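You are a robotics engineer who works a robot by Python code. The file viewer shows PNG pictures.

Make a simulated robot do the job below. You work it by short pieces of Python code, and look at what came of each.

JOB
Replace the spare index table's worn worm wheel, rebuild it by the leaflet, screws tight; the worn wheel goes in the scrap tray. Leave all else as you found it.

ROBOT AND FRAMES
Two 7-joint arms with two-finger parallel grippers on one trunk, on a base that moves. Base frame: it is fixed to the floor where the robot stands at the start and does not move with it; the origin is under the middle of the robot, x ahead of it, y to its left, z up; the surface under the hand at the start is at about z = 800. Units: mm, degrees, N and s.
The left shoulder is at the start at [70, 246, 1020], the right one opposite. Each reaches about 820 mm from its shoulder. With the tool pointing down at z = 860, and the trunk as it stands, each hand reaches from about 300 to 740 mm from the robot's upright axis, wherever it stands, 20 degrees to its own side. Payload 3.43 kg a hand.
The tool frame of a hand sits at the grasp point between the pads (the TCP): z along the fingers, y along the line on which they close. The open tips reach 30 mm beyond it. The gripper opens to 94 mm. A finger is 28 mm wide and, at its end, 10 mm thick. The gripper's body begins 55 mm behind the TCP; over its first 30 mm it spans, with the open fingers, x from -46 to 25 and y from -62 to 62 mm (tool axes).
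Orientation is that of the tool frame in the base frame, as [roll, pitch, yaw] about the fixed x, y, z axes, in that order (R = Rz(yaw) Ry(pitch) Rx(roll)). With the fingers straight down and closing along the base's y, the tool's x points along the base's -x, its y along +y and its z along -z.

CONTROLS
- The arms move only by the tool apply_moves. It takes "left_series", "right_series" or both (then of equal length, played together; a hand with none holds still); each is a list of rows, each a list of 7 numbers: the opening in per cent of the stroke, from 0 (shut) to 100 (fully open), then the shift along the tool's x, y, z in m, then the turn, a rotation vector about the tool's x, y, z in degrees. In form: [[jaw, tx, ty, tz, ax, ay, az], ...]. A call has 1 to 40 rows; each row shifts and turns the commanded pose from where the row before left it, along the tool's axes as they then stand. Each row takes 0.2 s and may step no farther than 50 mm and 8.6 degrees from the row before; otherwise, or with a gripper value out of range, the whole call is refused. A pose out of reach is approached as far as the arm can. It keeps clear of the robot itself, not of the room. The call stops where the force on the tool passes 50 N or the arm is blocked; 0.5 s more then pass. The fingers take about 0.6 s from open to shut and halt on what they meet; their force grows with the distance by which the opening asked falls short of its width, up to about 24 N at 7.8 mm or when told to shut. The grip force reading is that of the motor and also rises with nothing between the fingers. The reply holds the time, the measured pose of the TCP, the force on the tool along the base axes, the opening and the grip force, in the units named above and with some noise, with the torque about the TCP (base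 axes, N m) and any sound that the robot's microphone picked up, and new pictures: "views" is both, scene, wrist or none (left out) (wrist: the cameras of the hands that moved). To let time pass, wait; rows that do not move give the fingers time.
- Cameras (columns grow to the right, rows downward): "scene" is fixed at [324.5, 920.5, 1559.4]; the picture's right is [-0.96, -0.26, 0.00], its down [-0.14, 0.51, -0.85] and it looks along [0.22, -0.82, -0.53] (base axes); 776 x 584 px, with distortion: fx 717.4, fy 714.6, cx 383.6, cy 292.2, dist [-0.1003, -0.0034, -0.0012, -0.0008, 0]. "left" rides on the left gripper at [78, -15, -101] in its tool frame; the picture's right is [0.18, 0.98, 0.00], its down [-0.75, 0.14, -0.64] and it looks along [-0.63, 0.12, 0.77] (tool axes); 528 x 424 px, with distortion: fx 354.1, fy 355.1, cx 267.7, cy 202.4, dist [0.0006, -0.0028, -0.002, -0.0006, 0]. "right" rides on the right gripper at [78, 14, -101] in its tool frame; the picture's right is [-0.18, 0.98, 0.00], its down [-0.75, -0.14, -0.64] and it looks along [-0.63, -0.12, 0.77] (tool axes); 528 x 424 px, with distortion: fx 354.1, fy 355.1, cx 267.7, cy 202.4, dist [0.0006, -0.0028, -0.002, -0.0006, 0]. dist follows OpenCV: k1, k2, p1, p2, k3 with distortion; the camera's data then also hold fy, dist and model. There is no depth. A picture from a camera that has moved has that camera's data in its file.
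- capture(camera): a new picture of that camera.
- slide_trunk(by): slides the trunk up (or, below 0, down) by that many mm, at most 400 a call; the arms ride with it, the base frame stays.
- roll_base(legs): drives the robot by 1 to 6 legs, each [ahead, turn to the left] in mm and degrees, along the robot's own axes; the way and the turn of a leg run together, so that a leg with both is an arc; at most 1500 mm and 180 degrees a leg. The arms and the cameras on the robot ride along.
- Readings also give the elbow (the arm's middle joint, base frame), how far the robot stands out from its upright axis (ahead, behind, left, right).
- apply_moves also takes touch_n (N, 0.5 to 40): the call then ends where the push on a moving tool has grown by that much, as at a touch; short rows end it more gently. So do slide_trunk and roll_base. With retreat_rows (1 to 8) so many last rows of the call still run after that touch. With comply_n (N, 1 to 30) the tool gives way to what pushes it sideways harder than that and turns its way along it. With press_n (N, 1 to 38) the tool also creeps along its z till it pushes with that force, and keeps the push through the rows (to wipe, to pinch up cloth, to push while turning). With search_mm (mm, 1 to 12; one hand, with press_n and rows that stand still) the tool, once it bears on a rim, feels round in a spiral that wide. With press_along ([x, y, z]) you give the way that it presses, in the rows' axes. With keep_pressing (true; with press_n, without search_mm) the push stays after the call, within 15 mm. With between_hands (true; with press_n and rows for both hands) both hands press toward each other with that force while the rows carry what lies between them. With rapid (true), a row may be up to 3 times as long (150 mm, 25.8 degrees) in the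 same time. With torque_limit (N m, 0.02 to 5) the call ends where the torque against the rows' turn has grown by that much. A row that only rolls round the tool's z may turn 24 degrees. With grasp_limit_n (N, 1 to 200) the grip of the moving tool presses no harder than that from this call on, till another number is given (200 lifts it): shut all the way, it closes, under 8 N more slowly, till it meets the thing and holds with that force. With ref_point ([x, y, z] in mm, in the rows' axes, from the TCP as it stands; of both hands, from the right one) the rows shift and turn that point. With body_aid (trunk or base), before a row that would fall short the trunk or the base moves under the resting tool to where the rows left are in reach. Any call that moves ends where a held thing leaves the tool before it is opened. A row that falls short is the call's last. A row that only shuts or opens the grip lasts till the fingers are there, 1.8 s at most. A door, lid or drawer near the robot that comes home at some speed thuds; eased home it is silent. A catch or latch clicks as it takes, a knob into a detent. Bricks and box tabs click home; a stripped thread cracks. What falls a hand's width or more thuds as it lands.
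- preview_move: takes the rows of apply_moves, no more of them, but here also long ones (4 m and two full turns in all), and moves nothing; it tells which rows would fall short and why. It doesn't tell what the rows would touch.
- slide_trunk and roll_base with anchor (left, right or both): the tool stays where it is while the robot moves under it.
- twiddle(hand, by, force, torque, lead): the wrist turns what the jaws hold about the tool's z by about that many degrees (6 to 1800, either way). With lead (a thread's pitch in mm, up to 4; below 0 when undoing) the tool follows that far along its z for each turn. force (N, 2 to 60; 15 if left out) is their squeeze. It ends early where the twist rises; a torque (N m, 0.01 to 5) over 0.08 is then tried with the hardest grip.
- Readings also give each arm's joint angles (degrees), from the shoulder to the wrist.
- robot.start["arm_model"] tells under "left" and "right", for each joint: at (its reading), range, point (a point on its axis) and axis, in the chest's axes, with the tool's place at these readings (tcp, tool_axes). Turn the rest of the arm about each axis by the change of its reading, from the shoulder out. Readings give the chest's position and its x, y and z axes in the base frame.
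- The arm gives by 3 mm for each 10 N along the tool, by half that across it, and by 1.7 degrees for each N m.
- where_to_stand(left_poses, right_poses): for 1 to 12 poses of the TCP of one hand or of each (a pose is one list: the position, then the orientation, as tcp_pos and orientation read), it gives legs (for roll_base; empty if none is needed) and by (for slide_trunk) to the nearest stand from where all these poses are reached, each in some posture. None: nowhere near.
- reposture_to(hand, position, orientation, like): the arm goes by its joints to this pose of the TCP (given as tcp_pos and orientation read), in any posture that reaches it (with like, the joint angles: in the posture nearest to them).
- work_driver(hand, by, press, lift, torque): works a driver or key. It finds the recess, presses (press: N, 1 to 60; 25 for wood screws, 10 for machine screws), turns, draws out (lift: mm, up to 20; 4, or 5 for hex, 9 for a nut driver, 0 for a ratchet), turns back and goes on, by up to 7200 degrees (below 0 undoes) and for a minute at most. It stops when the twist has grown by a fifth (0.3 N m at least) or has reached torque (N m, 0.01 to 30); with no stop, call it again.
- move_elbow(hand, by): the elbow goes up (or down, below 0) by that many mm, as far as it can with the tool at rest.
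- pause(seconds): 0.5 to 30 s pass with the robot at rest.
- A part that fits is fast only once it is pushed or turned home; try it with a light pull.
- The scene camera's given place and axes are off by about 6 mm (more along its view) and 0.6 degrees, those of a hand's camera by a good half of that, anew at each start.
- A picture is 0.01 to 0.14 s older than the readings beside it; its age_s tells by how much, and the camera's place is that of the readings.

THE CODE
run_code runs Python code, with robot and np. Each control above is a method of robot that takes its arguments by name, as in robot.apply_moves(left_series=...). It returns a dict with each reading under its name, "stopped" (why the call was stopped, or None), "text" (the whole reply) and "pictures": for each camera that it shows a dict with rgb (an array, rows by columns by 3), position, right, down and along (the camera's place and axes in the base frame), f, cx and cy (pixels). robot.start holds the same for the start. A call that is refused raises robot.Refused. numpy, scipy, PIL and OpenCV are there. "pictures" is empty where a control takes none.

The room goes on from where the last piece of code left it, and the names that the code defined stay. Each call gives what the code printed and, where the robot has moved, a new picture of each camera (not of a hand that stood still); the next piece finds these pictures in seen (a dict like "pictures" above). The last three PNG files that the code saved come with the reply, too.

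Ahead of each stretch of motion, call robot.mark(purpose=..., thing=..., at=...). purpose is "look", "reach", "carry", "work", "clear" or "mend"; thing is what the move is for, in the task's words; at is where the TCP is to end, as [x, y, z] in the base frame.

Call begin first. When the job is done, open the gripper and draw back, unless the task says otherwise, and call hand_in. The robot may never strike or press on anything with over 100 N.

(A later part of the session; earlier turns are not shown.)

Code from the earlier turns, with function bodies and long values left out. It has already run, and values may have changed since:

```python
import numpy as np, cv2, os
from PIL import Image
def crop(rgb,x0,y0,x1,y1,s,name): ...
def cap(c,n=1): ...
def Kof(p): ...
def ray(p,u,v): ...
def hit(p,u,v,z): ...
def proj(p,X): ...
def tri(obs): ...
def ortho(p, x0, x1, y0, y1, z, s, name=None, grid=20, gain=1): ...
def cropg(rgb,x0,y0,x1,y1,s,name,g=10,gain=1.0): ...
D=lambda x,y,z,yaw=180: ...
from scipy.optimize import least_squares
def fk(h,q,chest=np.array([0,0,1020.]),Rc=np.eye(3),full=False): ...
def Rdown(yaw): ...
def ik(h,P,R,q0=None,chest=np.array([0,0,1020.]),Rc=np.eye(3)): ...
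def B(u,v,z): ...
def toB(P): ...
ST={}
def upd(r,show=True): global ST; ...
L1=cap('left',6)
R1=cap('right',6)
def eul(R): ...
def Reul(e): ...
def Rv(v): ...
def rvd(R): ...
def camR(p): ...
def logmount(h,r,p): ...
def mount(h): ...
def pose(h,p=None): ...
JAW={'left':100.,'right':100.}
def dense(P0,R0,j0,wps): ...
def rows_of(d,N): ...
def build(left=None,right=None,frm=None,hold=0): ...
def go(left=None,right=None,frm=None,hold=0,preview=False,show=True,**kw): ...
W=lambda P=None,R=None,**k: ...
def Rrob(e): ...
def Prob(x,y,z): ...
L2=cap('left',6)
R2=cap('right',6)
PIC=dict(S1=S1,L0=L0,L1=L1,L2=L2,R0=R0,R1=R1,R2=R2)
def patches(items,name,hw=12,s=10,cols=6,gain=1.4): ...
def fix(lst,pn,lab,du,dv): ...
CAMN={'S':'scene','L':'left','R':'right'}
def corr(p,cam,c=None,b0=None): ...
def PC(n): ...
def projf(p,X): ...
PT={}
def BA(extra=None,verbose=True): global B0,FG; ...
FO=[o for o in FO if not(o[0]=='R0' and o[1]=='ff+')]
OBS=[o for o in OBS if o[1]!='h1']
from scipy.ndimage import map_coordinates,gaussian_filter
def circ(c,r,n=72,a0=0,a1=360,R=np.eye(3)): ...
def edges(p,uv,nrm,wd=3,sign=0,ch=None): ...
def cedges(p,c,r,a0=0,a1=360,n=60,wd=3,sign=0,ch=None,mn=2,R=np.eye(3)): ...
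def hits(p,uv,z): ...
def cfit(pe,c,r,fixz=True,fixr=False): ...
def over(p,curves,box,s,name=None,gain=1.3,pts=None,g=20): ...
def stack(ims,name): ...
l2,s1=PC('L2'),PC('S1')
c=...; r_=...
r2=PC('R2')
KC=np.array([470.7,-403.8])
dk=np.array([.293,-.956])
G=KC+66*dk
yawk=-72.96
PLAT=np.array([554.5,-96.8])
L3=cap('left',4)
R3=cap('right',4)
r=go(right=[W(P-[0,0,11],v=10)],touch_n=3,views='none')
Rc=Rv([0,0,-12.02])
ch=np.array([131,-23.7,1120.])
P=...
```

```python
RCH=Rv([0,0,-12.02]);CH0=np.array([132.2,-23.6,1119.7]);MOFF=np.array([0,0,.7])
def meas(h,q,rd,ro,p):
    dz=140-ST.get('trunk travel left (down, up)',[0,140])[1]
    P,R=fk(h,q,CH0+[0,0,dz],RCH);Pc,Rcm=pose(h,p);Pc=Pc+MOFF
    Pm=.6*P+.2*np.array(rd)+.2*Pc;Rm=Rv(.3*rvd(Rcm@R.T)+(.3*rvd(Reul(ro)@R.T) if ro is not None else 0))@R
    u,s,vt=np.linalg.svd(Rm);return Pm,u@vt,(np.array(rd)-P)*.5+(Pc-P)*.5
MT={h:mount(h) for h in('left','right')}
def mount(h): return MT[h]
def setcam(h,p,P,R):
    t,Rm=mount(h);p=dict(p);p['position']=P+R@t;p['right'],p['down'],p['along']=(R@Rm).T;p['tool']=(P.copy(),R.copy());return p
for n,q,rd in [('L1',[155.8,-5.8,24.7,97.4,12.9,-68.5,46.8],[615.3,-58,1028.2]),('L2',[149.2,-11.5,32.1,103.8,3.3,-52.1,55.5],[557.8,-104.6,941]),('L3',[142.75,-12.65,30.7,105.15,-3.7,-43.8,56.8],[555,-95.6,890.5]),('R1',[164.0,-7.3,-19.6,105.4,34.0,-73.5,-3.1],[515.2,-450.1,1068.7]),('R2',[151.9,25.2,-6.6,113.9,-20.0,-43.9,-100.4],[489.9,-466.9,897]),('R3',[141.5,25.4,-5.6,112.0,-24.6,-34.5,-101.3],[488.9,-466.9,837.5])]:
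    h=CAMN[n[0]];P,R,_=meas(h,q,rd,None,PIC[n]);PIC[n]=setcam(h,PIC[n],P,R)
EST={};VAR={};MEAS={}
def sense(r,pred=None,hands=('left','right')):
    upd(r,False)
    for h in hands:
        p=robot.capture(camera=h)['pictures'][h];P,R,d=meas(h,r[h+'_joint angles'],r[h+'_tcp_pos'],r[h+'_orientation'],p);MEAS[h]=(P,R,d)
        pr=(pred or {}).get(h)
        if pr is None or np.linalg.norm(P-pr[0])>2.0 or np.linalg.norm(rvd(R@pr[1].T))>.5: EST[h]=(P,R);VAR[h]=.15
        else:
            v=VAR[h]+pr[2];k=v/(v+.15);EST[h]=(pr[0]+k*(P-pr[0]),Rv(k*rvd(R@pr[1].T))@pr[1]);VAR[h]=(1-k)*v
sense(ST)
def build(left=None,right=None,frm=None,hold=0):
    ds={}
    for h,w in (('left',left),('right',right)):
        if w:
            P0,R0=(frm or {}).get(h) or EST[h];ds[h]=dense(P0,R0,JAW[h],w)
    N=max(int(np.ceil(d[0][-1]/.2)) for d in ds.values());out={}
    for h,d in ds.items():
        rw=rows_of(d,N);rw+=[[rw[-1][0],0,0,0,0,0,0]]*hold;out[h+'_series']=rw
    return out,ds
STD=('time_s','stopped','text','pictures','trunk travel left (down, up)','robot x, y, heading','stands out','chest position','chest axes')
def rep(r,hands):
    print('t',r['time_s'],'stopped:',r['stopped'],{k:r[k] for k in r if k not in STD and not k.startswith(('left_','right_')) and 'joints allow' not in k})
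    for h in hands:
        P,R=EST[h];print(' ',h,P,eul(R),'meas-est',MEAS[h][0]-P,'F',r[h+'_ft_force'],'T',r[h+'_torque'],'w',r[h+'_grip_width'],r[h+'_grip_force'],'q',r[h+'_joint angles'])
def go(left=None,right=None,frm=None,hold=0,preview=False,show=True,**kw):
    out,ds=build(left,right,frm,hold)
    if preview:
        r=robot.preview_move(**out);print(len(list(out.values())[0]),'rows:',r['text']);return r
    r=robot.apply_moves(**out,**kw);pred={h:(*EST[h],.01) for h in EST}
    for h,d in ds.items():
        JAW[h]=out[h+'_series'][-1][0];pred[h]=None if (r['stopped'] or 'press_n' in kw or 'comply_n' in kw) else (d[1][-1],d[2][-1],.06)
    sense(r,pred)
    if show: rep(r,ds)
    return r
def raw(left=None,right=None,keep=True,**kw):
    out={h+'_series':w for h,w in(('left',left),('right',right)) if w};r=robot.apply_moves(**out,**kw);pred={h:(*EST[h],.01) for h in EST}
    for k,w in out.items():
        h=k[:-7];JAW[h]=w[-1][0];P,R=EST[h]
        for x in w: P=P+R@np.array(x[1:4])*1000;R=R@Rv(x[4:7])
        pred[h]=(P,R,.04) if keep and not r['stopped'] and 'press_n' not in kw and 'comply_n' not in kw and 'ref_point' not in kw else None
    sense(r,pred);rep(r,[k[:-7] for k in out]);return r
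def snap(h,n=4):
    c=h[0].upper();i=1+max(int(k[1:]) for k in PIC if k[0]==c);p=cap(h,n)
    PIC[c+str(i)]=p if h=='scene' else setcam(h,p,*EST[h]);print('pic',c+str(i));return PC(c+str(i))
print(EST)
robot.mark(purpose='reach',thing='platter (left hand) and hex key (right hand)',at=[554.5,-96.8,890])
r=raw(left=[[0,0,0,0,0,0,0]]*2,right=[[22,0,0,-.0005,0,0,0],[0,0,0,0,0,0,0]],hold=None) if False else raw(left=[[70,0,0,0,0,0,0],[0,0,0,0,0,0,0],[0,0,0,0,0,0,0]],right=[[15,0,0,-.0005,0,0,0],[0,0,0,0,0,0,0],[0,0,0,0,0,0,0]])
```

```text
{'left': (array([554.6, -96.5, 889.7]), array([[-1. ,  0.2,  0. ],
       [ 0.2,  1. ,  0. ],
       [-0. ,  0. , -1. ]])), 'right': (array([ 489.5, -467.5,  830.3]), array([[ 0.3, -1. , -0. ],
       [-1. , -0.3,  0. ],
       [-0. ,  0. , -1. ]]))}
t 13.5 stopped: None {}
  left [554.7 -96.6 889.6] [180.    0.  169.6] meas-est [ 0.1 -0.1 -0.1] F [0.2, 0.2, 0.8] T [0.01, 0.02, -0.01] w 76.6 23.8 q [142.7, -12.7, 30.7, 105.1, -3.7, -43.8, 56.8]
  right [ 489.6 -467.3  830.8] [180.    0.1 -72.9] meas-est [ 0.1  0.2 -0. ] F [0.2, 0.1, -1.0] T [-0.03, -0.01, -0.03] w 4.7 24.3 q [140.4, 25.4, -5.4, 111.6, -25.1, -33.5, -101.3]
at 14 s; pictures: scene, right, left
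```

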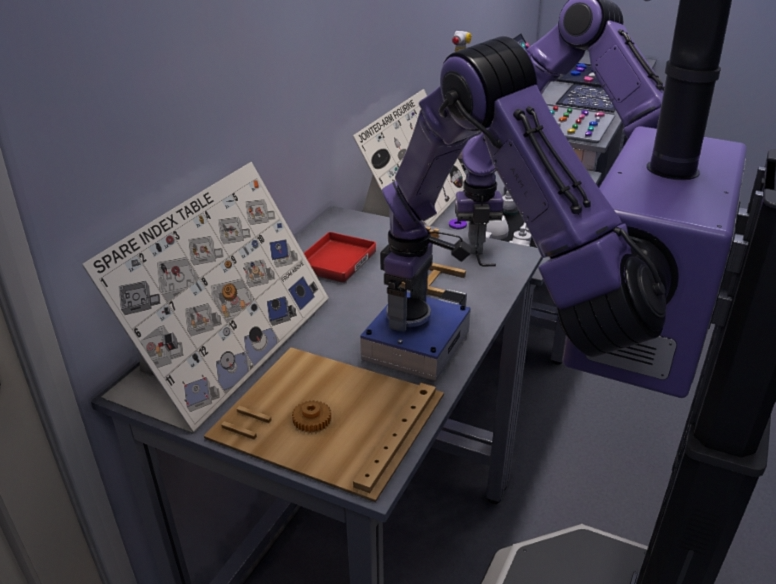

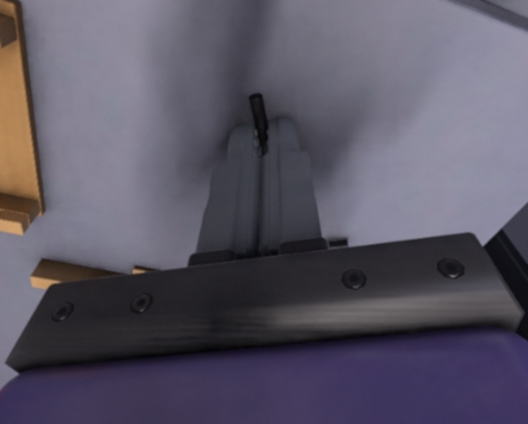

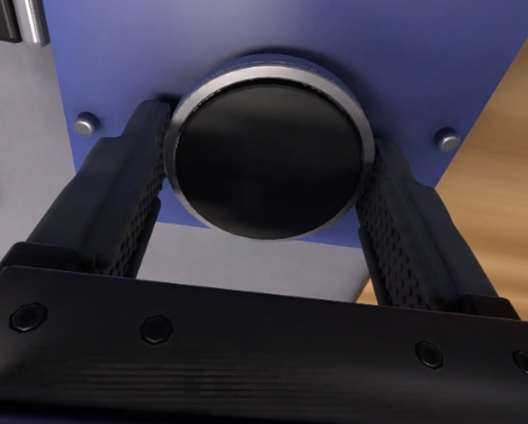

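```python
l4=snap('left');r4=snap('right')
PLAT_GRIP=(EST['left'][0].copy(),EST['left'][1].copy());KEY_GRIP=(EST['right'][0].copy(),EST['right'][1].copy())
robot.mark(purpose='carry',thing='platter with pad (left hand) and hex key (right hand)',at=[554.7,-96.6,915])
r=go(left=[W(EST['left'][0]+[0,0,25],v=25)],right=[W(EST['right'][0]+[0,0,25],v=25)],touch_n=14)
l5=snap('left');r5=snap('right');s2=snap('scene',8)
stack([cropg(s2['rgb'],355,270,475,380,7,None,10,1.5),cropg(s2['rgb'],450,215,520,285,9,None,10,1.5)],'a.png')
```

```text
pic L4
pic R4
t 15.2 stopped: None {}
  left [554.7 -96.7 914.8] [-180.     0.   169.6] meas-est [-0.  -0.1  0.3] F [-0.3, 0.2, -0.5] T [0.01, 0.02, 0.01] w 76.6 24.2 q [146.0, -10.9, 31.9, 105.6, -2.0, -47.5, 57.4]
  right [ 489.5 -467.3  855.6] [180.    0.1 -72.9] meas-est [-0.1  0.  -0.2] F [0.6, -0.5, -0.3] T [-0.01, -0.03, -0.01] w 4.7 23.4 q [144.9, 25.5, -6.0, 112.9, -23.5, -37.3, -100.8]
pic L5
pic R5
pic S2
at 15 s; pictures: scene, right, left, a.png
```

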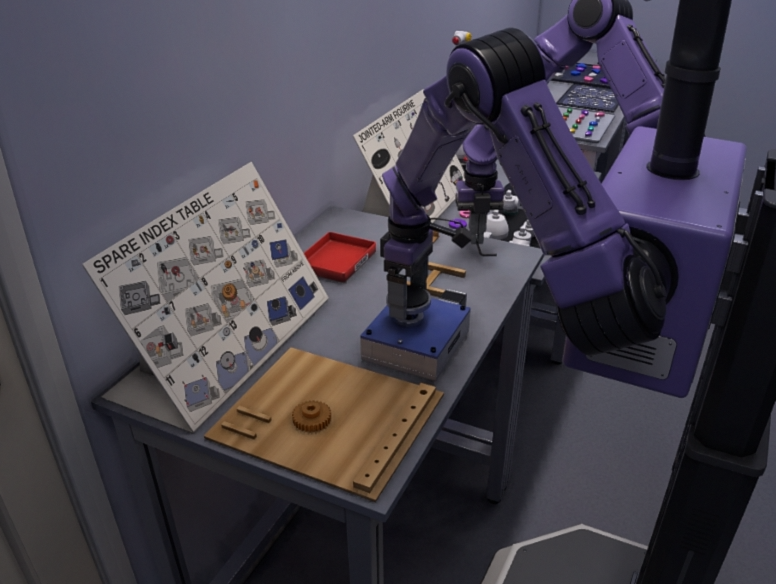

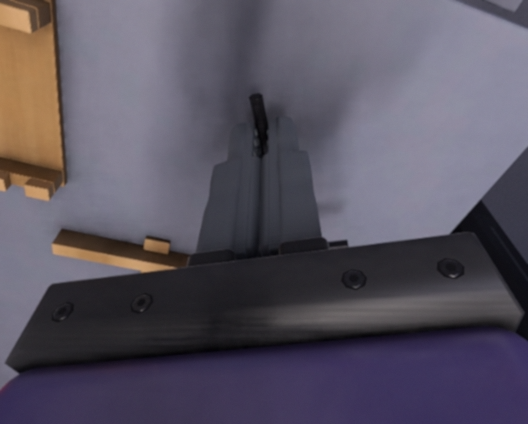

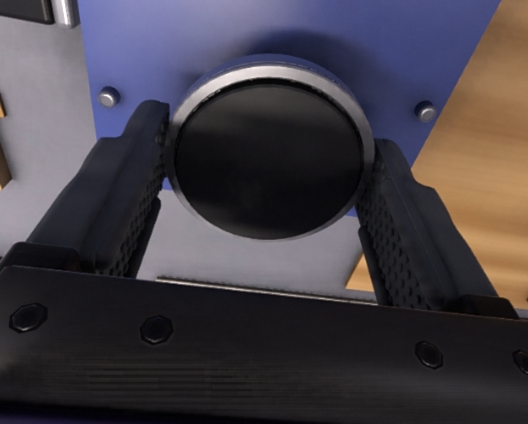

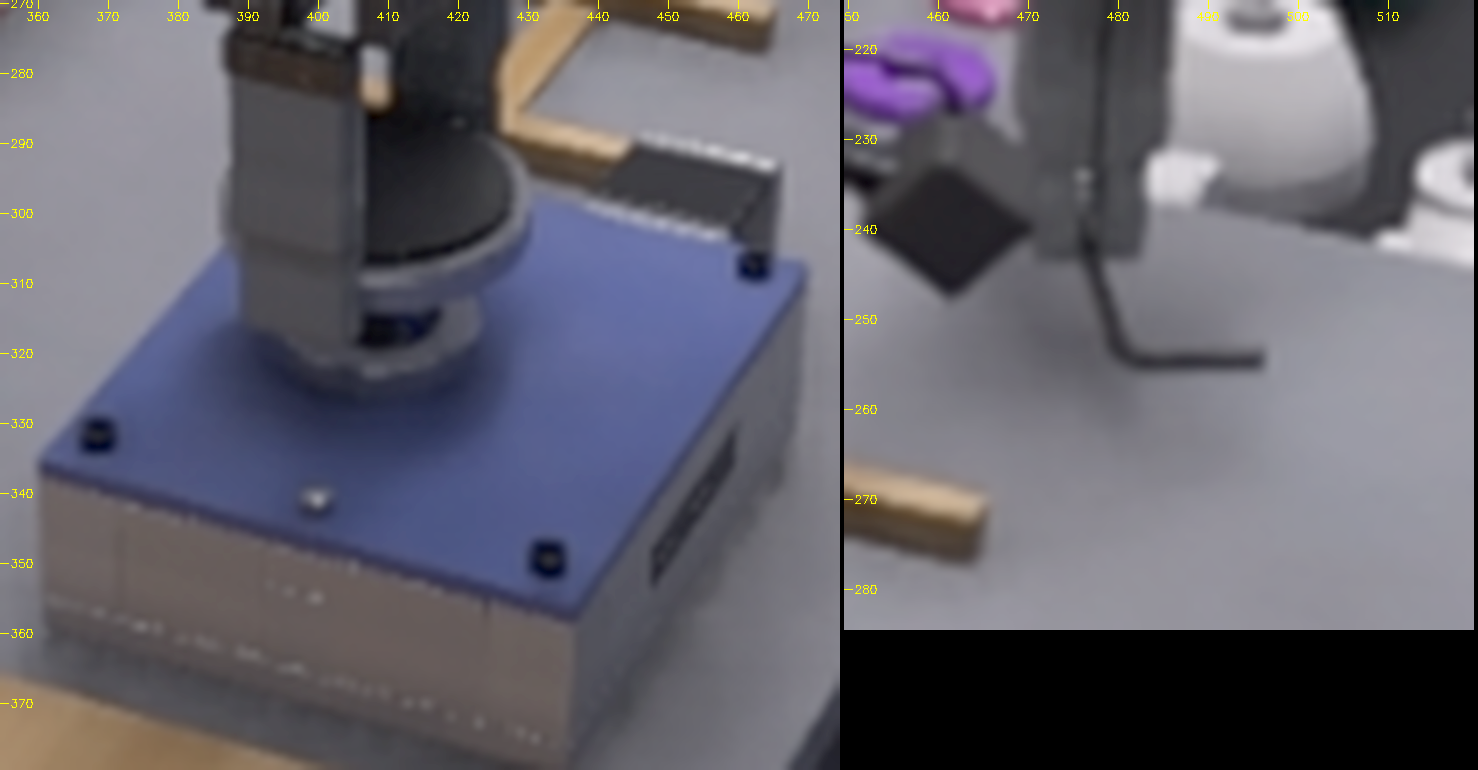

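```python
def pred(pn,labs): return [(pn,l,*projf(PC(pn),PT[l])[0]) for l in labs]
N=pred('L4',['pinL','pinR'])+pred('L5',['pinL','pinR','bd'])+pred('R4',['h4'])+pred('R5',['h4'])
N+=[('S1','ra',236.3,408.5),('S1','rb',269,419.3),('S1','rc',221,424.3),('S1','rd',254,435.3),('L0','rb',313.5,241),('L0','rd',342,249.5),('L1','rb',503.5,131),('L1','ra',474,179.5),('L0','ra',295,271),('L0','rc',322,277.5),('L1','rc',504,182)]
patches(N,'a.png')
```

```text
at 15 s; pictures: a.png
```

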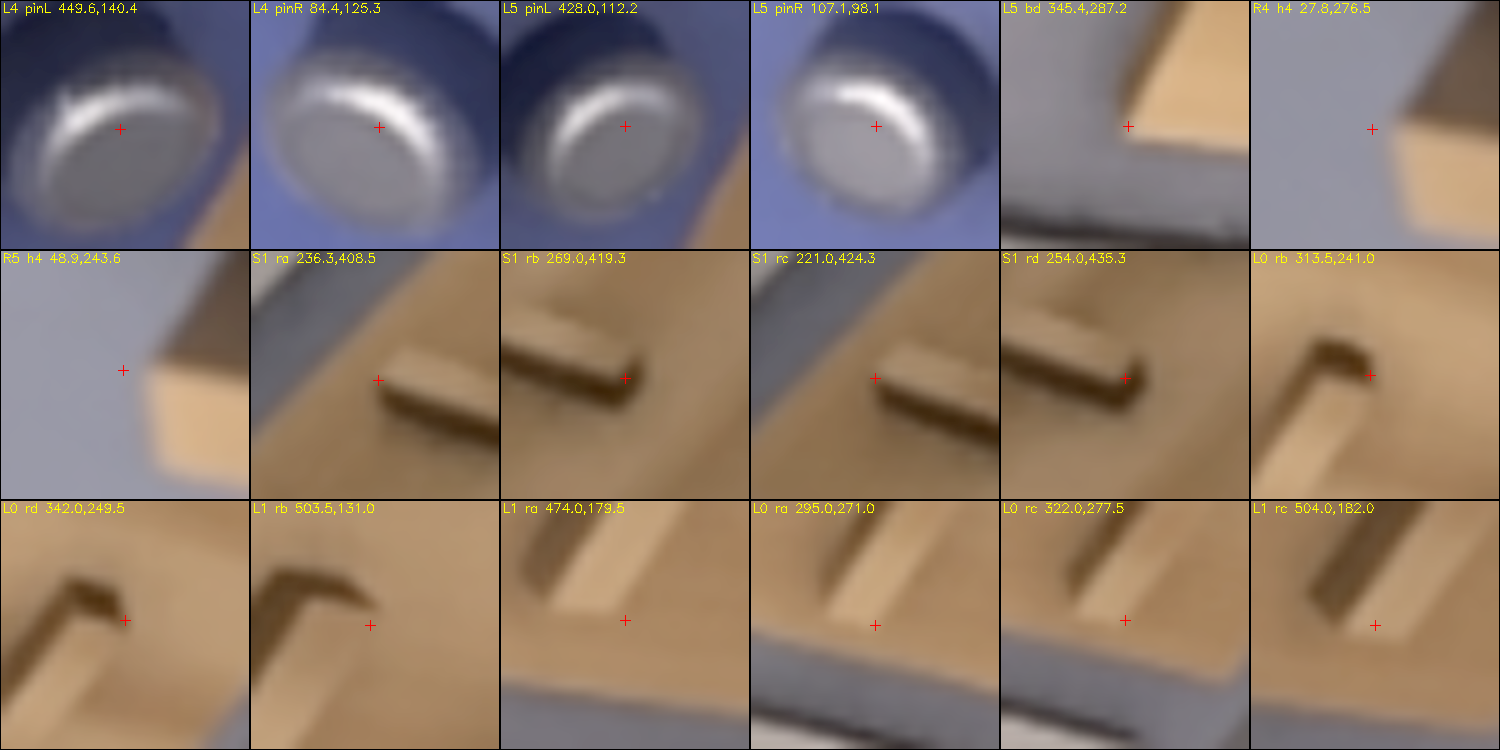

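```python
def addobs(N,ds):
    for o,d in zip(N,ds):
        if d is not None: OBS.append((o[0],o[1],o[2]+d[0],o[3]+d[1]))
addobs(N,[(-.6,1.9),(-1.2,1.6),(-1.4,1.8),(-1.3,1.6),(-.6,1.0),(2,-.9),(2.2,-1.1),(0,0),(-.2,-.1),(0,0),(-.2,0),(.3,1.4),(.2,.6),(.8,-1.6),(-1,-.5),(-.6,0),(-.7,.3),(2.8,1.7)])
def BA2(**k):
    for n in PIC:
        if n[0]!='S' and 'tool' not in PIC[n]: PIC[n]['tool']=pose(CAMN[n[0]],PIC[n])
    BA(**k)
BA2()
RAILC=np.mean([PT[n] for n in('ra','rb','rc','rd')],0)+B(0,-3,0);print('rail centre',RAILC,toB(RAILC))
robot.mark(purpose='carry',thing='platter with pad (left hand) and hex key (right hand)',at=[556,-95,955])
r=go(left=[W(EST['left'][0]+[0,0,40])],right=[W(EST['right'][0]+[0,0,60])],views='none')
s3=snap('scene',8);l6=snap('left')
cropg(s3['rgb'],355,250,475,380,8,'a.png',10,1.5);
```

```text
scene [0.18, -2.27, -1.64, 0.09, 0.09, 0.35]
left [-0.24, -2.66, 9.48, 0.1, -0.04, 0.2]
right [0.41, 1.35, -6.38, 0.19, 0.1, -0.18]
b0 [ 1.1  0.8 -0.1] finger [13.4 30.   0.9] cost 16.502290512053648
big res [('L2', 'pinL', [0.9, 0.4])]
FL [610.3 -37.8 856.5] [606.7  76.2 856.5]
FR [ 585.1 -174.2  856.6] [607.2 -62.6 856.6]
NL [493.7 -13.7 857.9] [487.7  78.2 857.9]
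bd [752.2 -24.6 804.6] [743.6 115.5 804.6]
h2 [ 630.2 -280.7  813.3] [ 671.4 -158.9  813.3]
h3 [ 493.9 -357.3  813.3] [ 551.7 -259.4  813.3]
h4 [ 611.1 -379.   813.5] [ 670.8 -259.   813.5]
kA [ 496.8 -491.7  803.3] [ 579.4 -390.9  803.3]
pinL [552.1 -24.1 856.8] [547.   78.9 856.8]
pinR [ 545.6 -168.7  856.5] [567.4 -64.5 856.5]
ra [770.7 159.8 812.5] [727.7 300.1 812.5]
rb [711.5 170.  812.9] [667.6 299.1 812.9]
rc [778.3 199.5 812.3] [727.8 340.5 812.3]
rd [718.8 209.9 813.5] [667.4 339.7 813.5]
rail centre [744.3 181.8 812.8] [697.6 316.9 812.8]
t 16.5 stopped: None {}
  left [555.1 -96.9 954.9] [180.    0.  169.6] meas-est [ 0.4 -0.2  0.1] F [0.2, 0.3, -0.9] T [-0.01, 0.0, 0.01] w 76.6 24.2 q [150.5, -8.3, 33.5, 105.3, 0.9, -54.0, 58.5]
  right [ 489.8 -467.1  915.7] [180.    0.1 -72.9] meas-est [0.4 0.2 0.2] F [0.5, -0.5, 0.6] T [0.01, -0.01, -0.02] w 4.7 23.6 q [155.2, 25.3, -6.7, 114.5, -18.9, -47.1, -99.6]
pic S3
pic L6
at 17 s; pictures: scene, right, left, a.png
```

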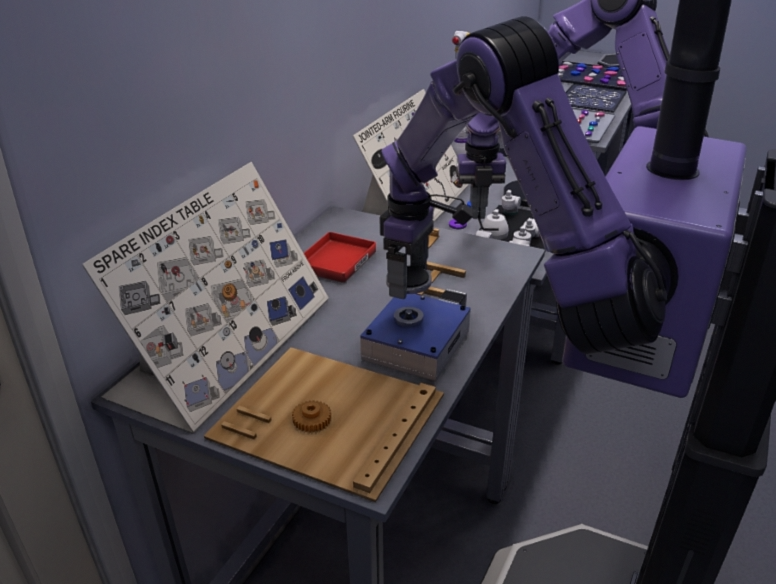

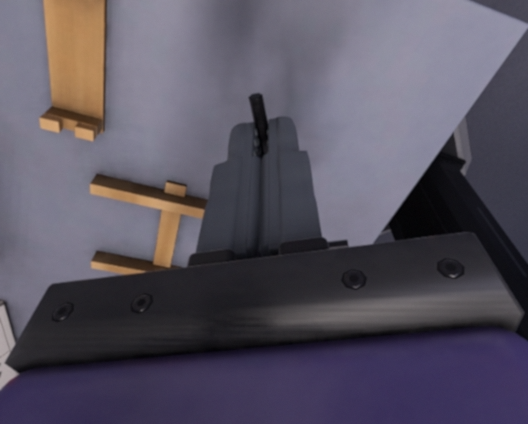

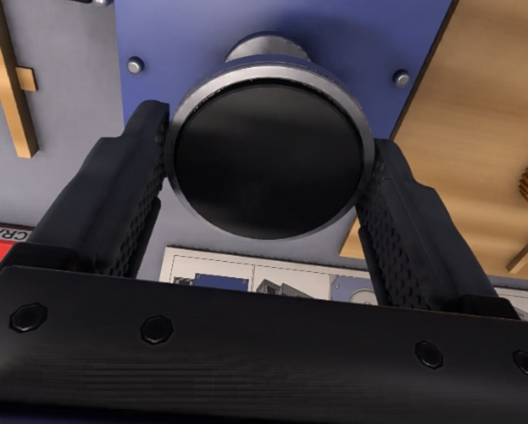

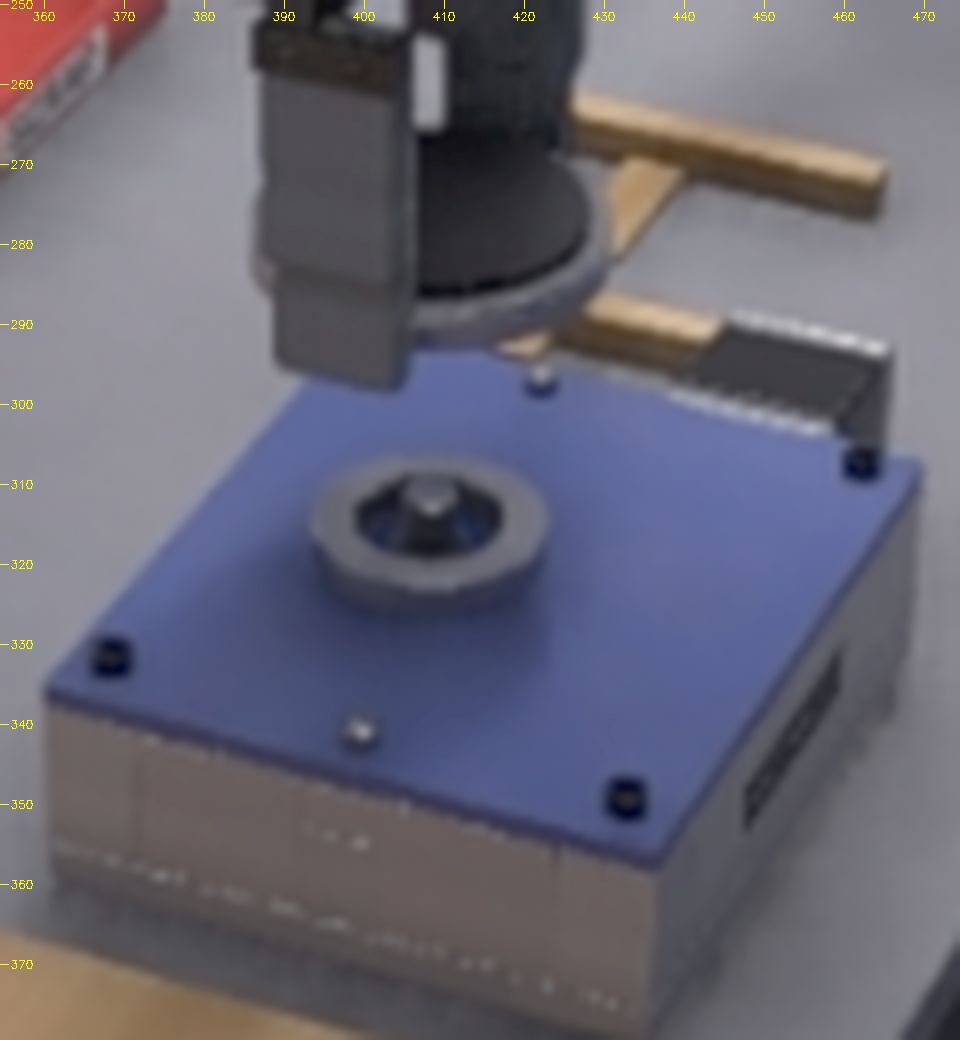

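```python
RL_H=Rrob(Rv([0,0,8])@Rv([-45,0,0])@Rdown(180));PL_H=Prob(420,-35,1020)
# key frame: origin at the bend corner, z along the long leg, x along the short leg
Pk,Rk=KEY_GRIP
K_R=(Rk.T@(np.array([*KC,802.8])-Pk),np.array([[0,1,0],[0,0,1],[1,0,0]],float).T);print(K_R)
RR_H=RL_H@K_R[1].T;PR_H=PL_H-RR_H@K_R[0];print(PR_H,eul(RR_H))
lw=[W([RAILC[0],RAILC[1],915],Rdown(169.3),b=60),W([RAILC[0],RAILC[1],852],v=130)]
rw=[W([485,-440,985],b=60),W(PR_H,RR_H)]
go(left=lw,right=rw,preview=True)
```

```text
(array([-66.2,  -0.6,  28.1]), array([[0., 0., 1.],
       [1., 0., 0.],
       [0., 1., 0.]]))
[ 529.9 -211.1  993. ] [-180.    45.   -93.8]
13 rows: every row is in reach
at 17 s; pictures: scene
```

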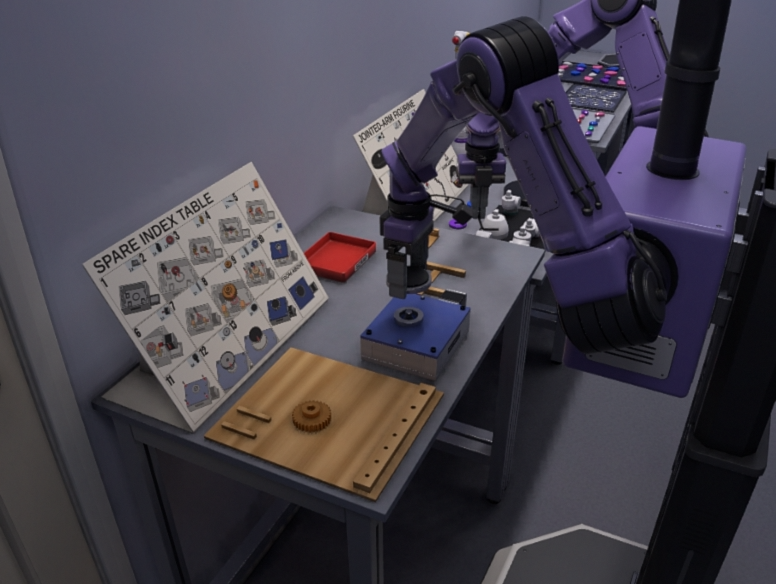

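```python
robot.mark(purpose='carry',thing='platter with pad to its rails (left hand), hex key to the hand-over (right hand)',at=[RAILC[0],RAILC[1],840])
r=go(left=lw,right=rw,views='none')
l7=snap('left');r6=snap('right');s4=snap('scene',6)
r=go(left=[W([RAILC[0],RAILC[1],836],v=12)],touch_n=3.5)
s5=snap('scene',6);l8=snap('left')
stack([cropg(s4['rgb'],195,350,300,460,7,None,10,1.4),cropg(s5['rgb'],195,350,300,460,7,None,10,1.4)],'a.png')
```

```text
t 19.5 stopped: None {}
  left [744.4 182.3 851.6] [180.    0.  169.5] meas-est [ 0.1  0.5 -0.4] F [1.1, -0.6, -1.4] T [0.0, 0.0, 0.03] w 76.6 23.9 q [127.3, 22.5, 8.5, 85.6, -15.7, -52.4, 24.3]
  right [ 529.8 -211.6  992.7] [-179.9   44.9  -93.7] meas-est [-0.2 -0.5 -0.3] F [0.4, 0.1, 0.2] T [-0.03, -0.01, -0.01] w 4.7 23.9 q [148.1, 34.4, 21.7, 117.3, 20.1, -49.6, -86.6]
pic L7
pic R6
pic S4
t 20.6 stopped: stopped in row 3 (left hand): the force on the tool changed by as much as was asked; the commanded pose now lies on the row's line, as far along as the tool got {'stopped in row 3 (left hand)': "the force on the tool changed by as much as was asked; the commanded pose now lies on the row's line, as far along as the tool got"}
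  left [745.  181.9 849.7] [180.   -0.1 169.1] meas-est [0. 0. 0.] F [-0.8, -0.5, -1.4] T [-0.02, 0.05, -0.03] w 76.6 24.1 q [126.9, 22.5, 8.7, 85.3, -15.7, -52.4, 23.7]
pic S5
pic L8
at 21 s; pictures: scene, right, left, a.png
```

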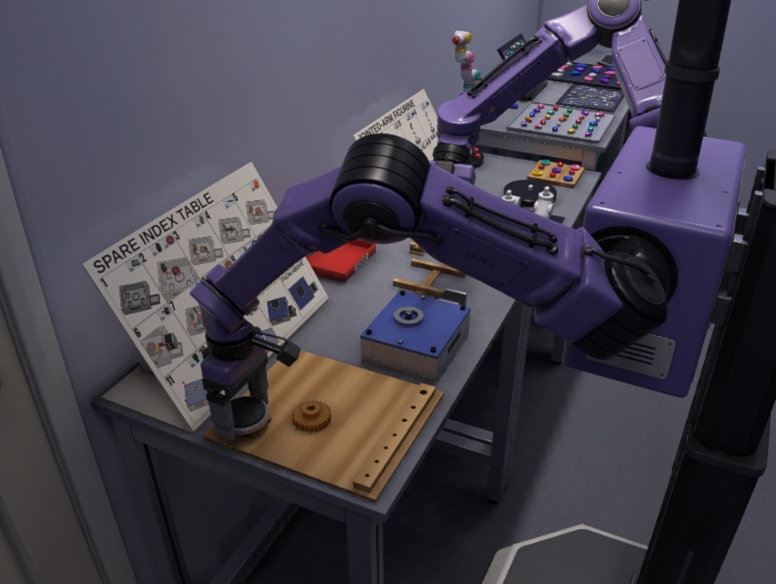

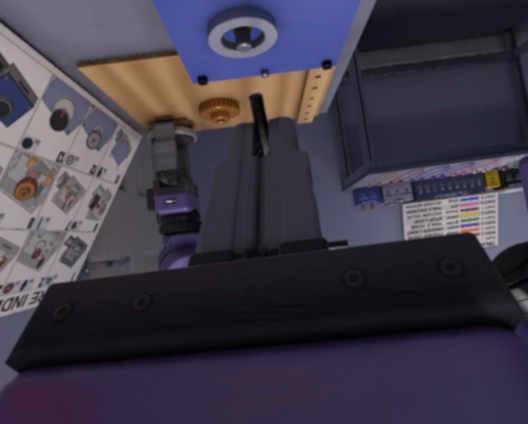

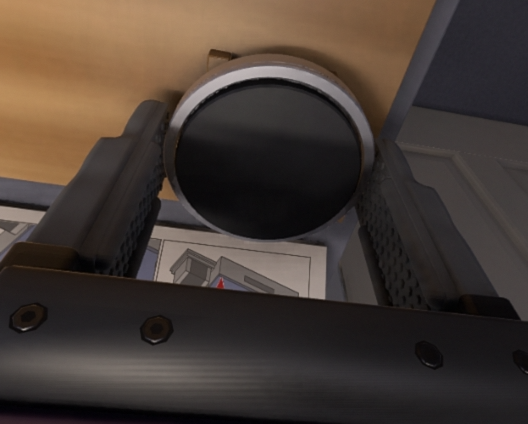

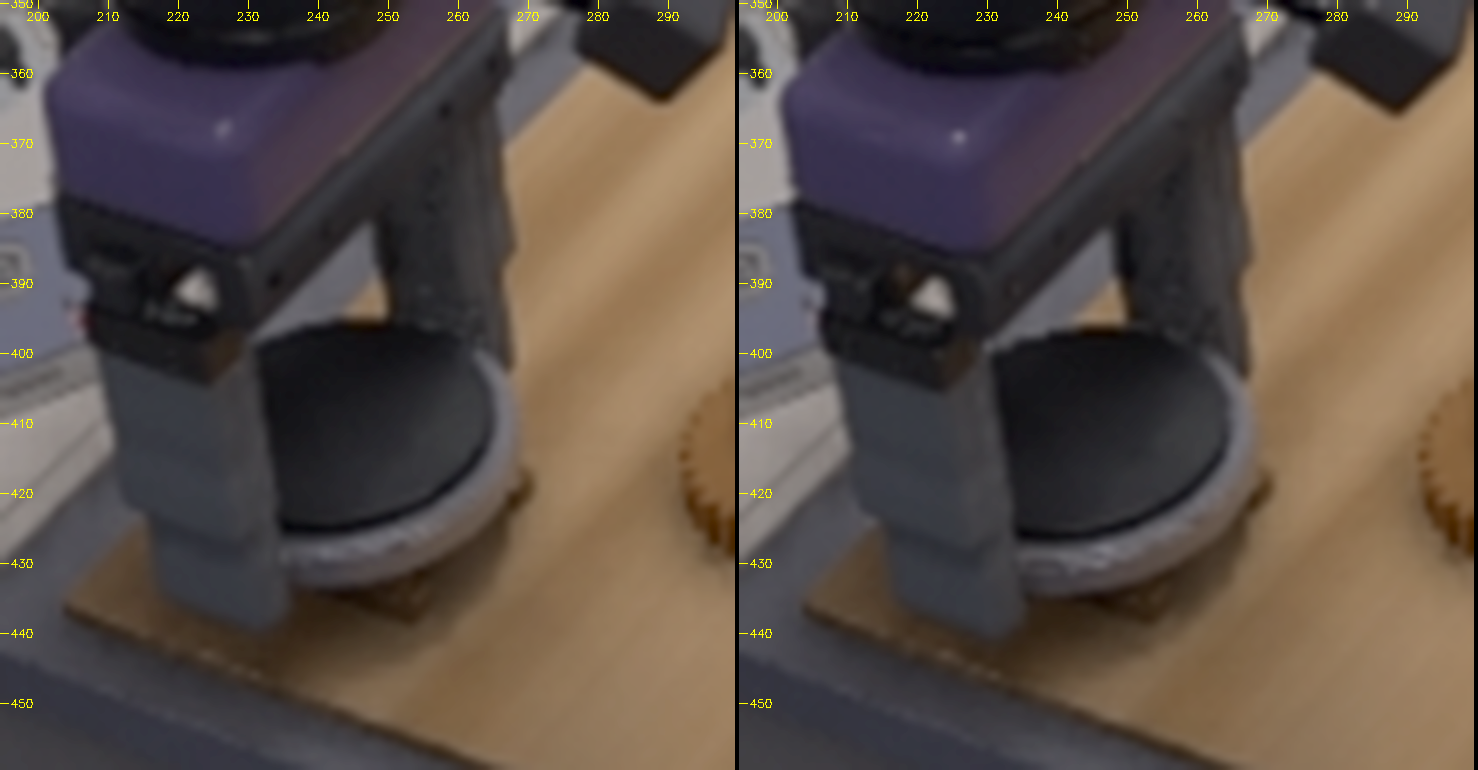

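```python
r7=snap('right',10)
P=EST['left'][0]
rail=[np.linspace(PT['ra'],PT['rb'],15),np.linspace(PT['rc'],PT['rd'],15),np.linspace(PT['ra'],PT['rb'],15)+B(0,-6,0)]
stack([over(r7,[],(130,90,250,200),7,gain=1.5,g=10),over(r7,[circ(P-[0,0,27.6],38.5,40)]+rail,(130,90,250,200),7,gain=1.5,g=10)],'a.png')
stack([over(l8,rail,(170,20,330,110),9,gain=1.3,g=10)],'b.png')
cropg(r7['rgb'],195,0,295,70,12,'c.png',10,1.5);
```

```text
pic R7
at 21 s; pictures: a.png, b.png, c.png
```

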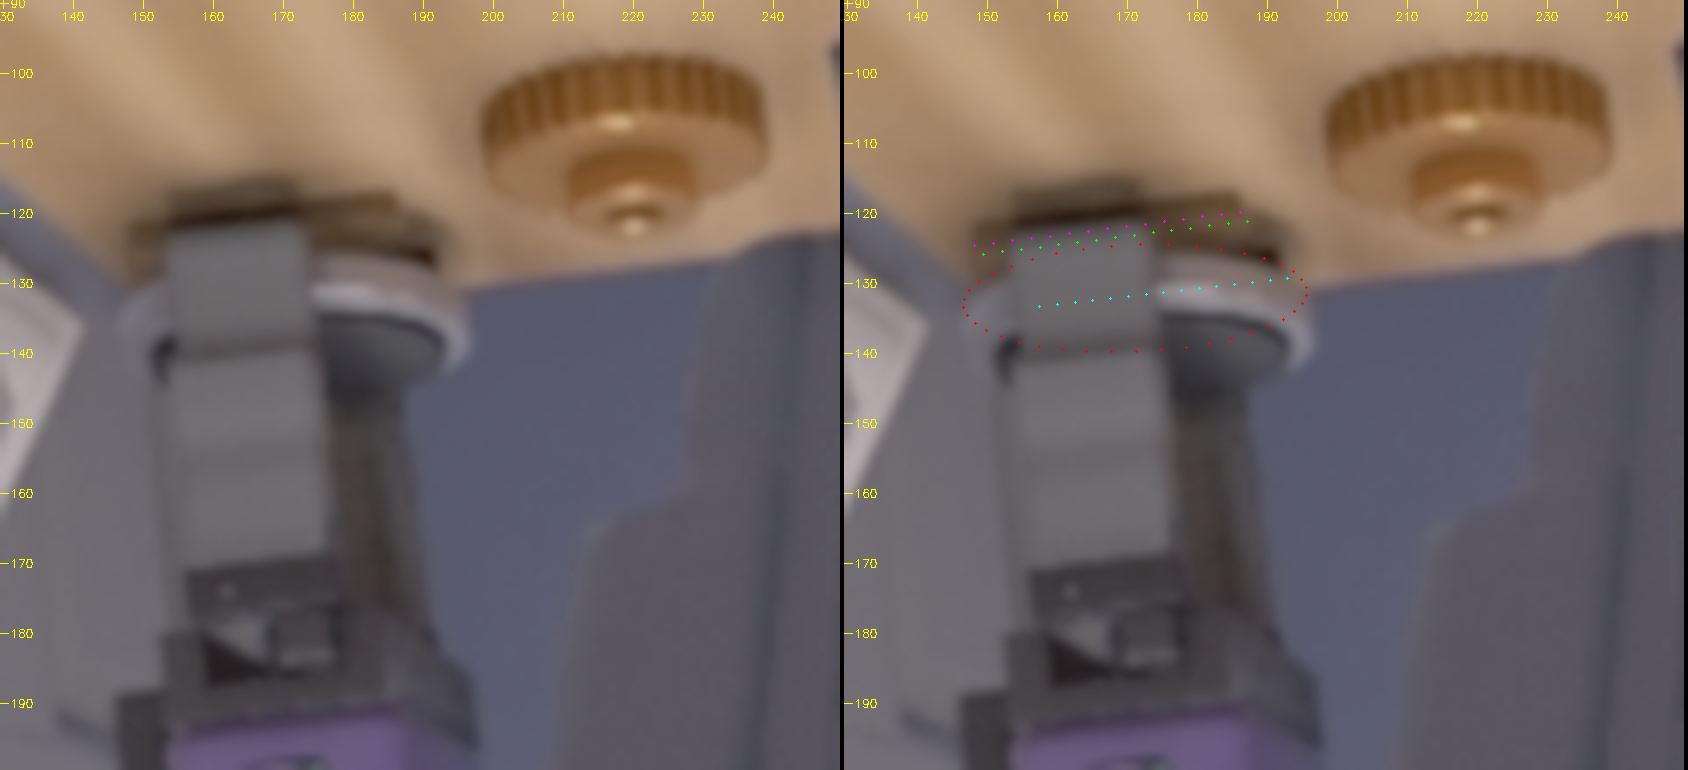

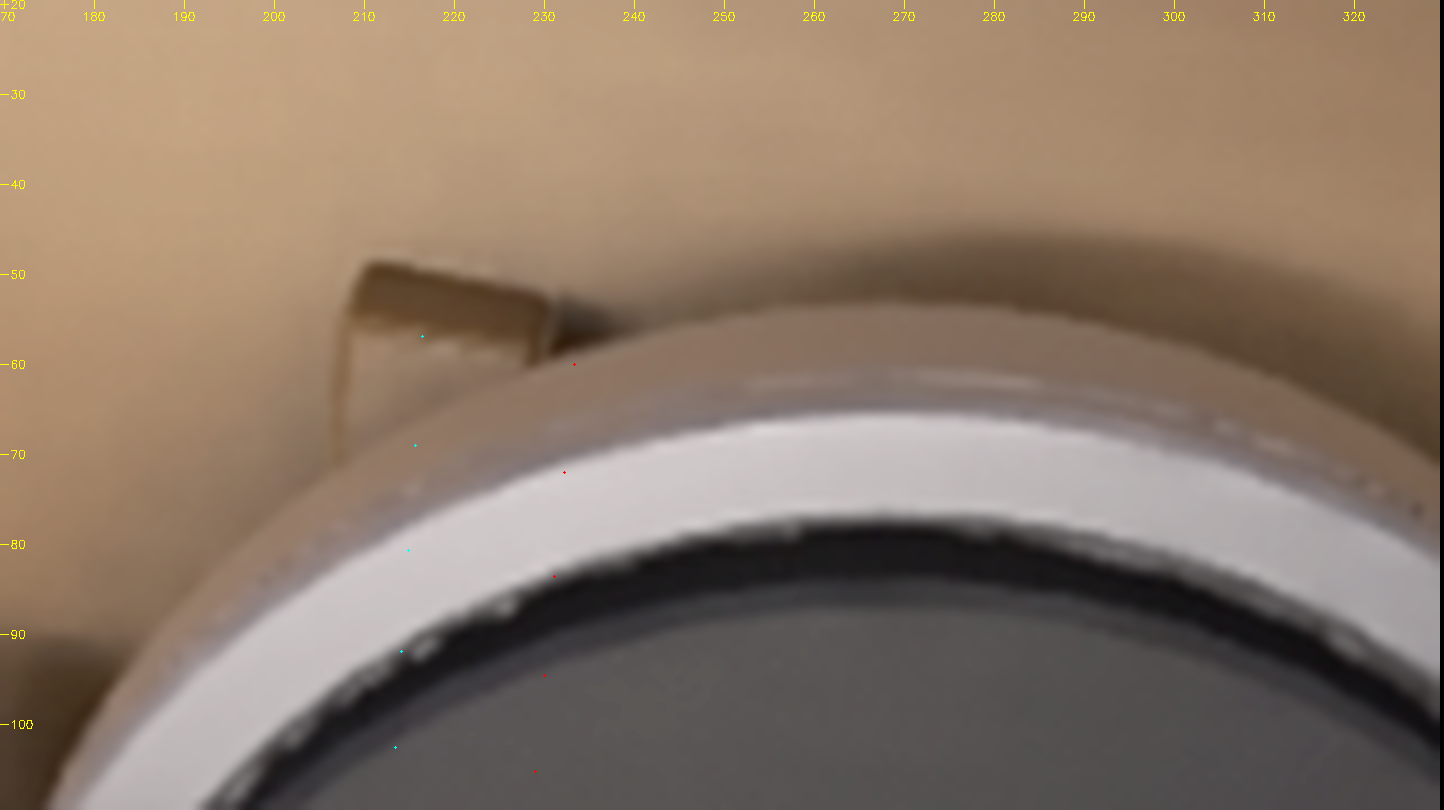

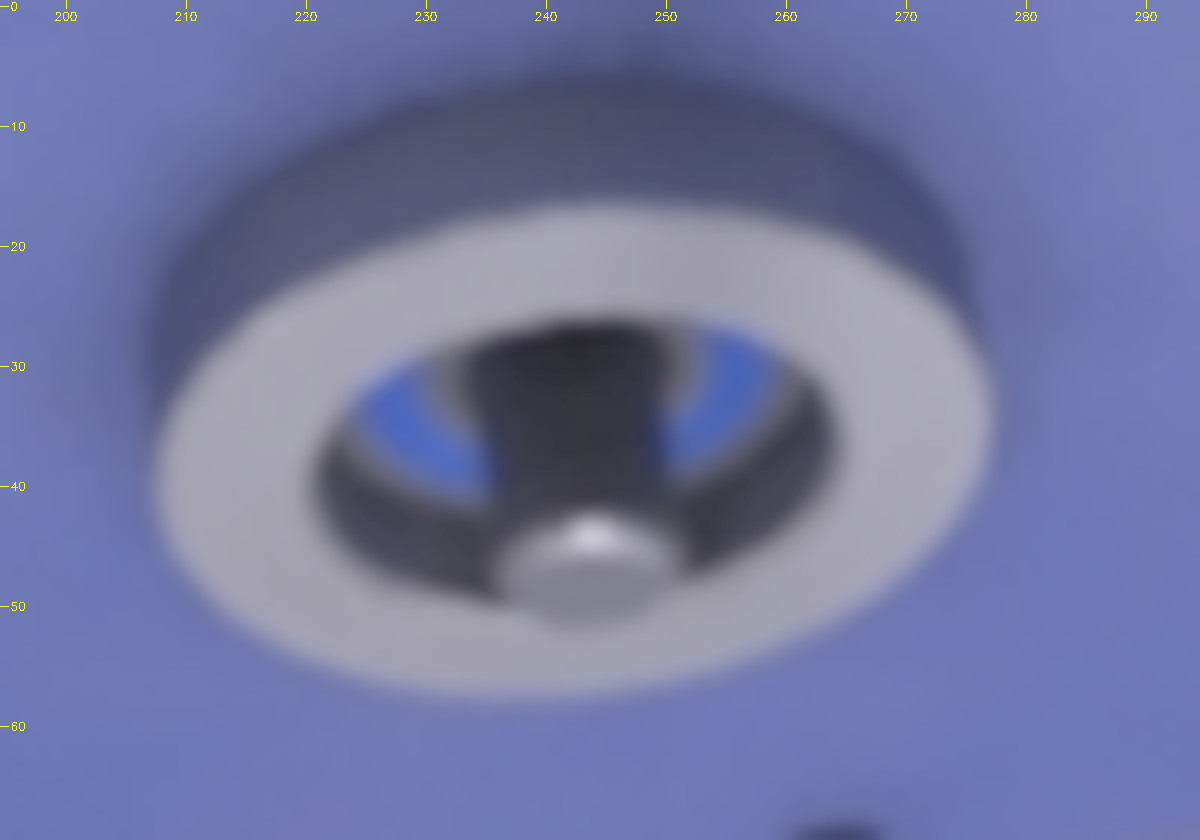

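```python
for uv in ((208.5,54.3),(228.7,58.6)): print(toB(hit(l8,*uv,812.8)))
for uv in ((210.3,48.3),(230.7,52.3)): print(toB(hit(l8,*uv,804.8)))
print(toB(EST['left'][0]))
a=toB(hit(l8,228.7,58.6,812.8));tv=a[1]+16
tgt=B(698.5,tv,0)[:2];print(tgt)
robot.mark(purpose='carry',thing='platter with pad to its rails',at=[*tgt,841])
r=go(left=[W([*tgt,850],v=15,b=1),W([*tgt,836],v=12)],touch_n=4)
r8=snap('right',6);l9=snap('left')
stack([over(r8,[],(130,90,250,200),7,gain=1.5,g=10),over(l9,[],(150,10,400,140),3.5)],'a.png')
```

```text
[667.3 290.3 812.8]
[667.4 297.4 812.8]
[667.7 290.  804.8]
[667.7 297.5 804.8]
[698.3 317.1 849.7]
[744.5 178.3]
t 22.8 stopped: stopped in row 8 (left hand): the force on the tool changed by as much as was asked; the commanded pose now lies on the row's line, as far along as the tool got {'stopped in row 8 (left hand)': "the force on the tool changed by as much as was asked; the commanded pose now lies on the row's line, as far along as the tool got"}
  left [744.  178.5 841.3] [-180.   -0.  169.] meas-est [0. 0. 0.] F [-0.7, -0.2, 1.0] T [-0.02, -0.02, 0.01] w 76.6 24.1 q [125.7, 22.0, 8.8, 85.2, -15.9, -51.1, 23.6]
pic R8
pic L9
at 23 s; pictures: scene, left, a.png
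```

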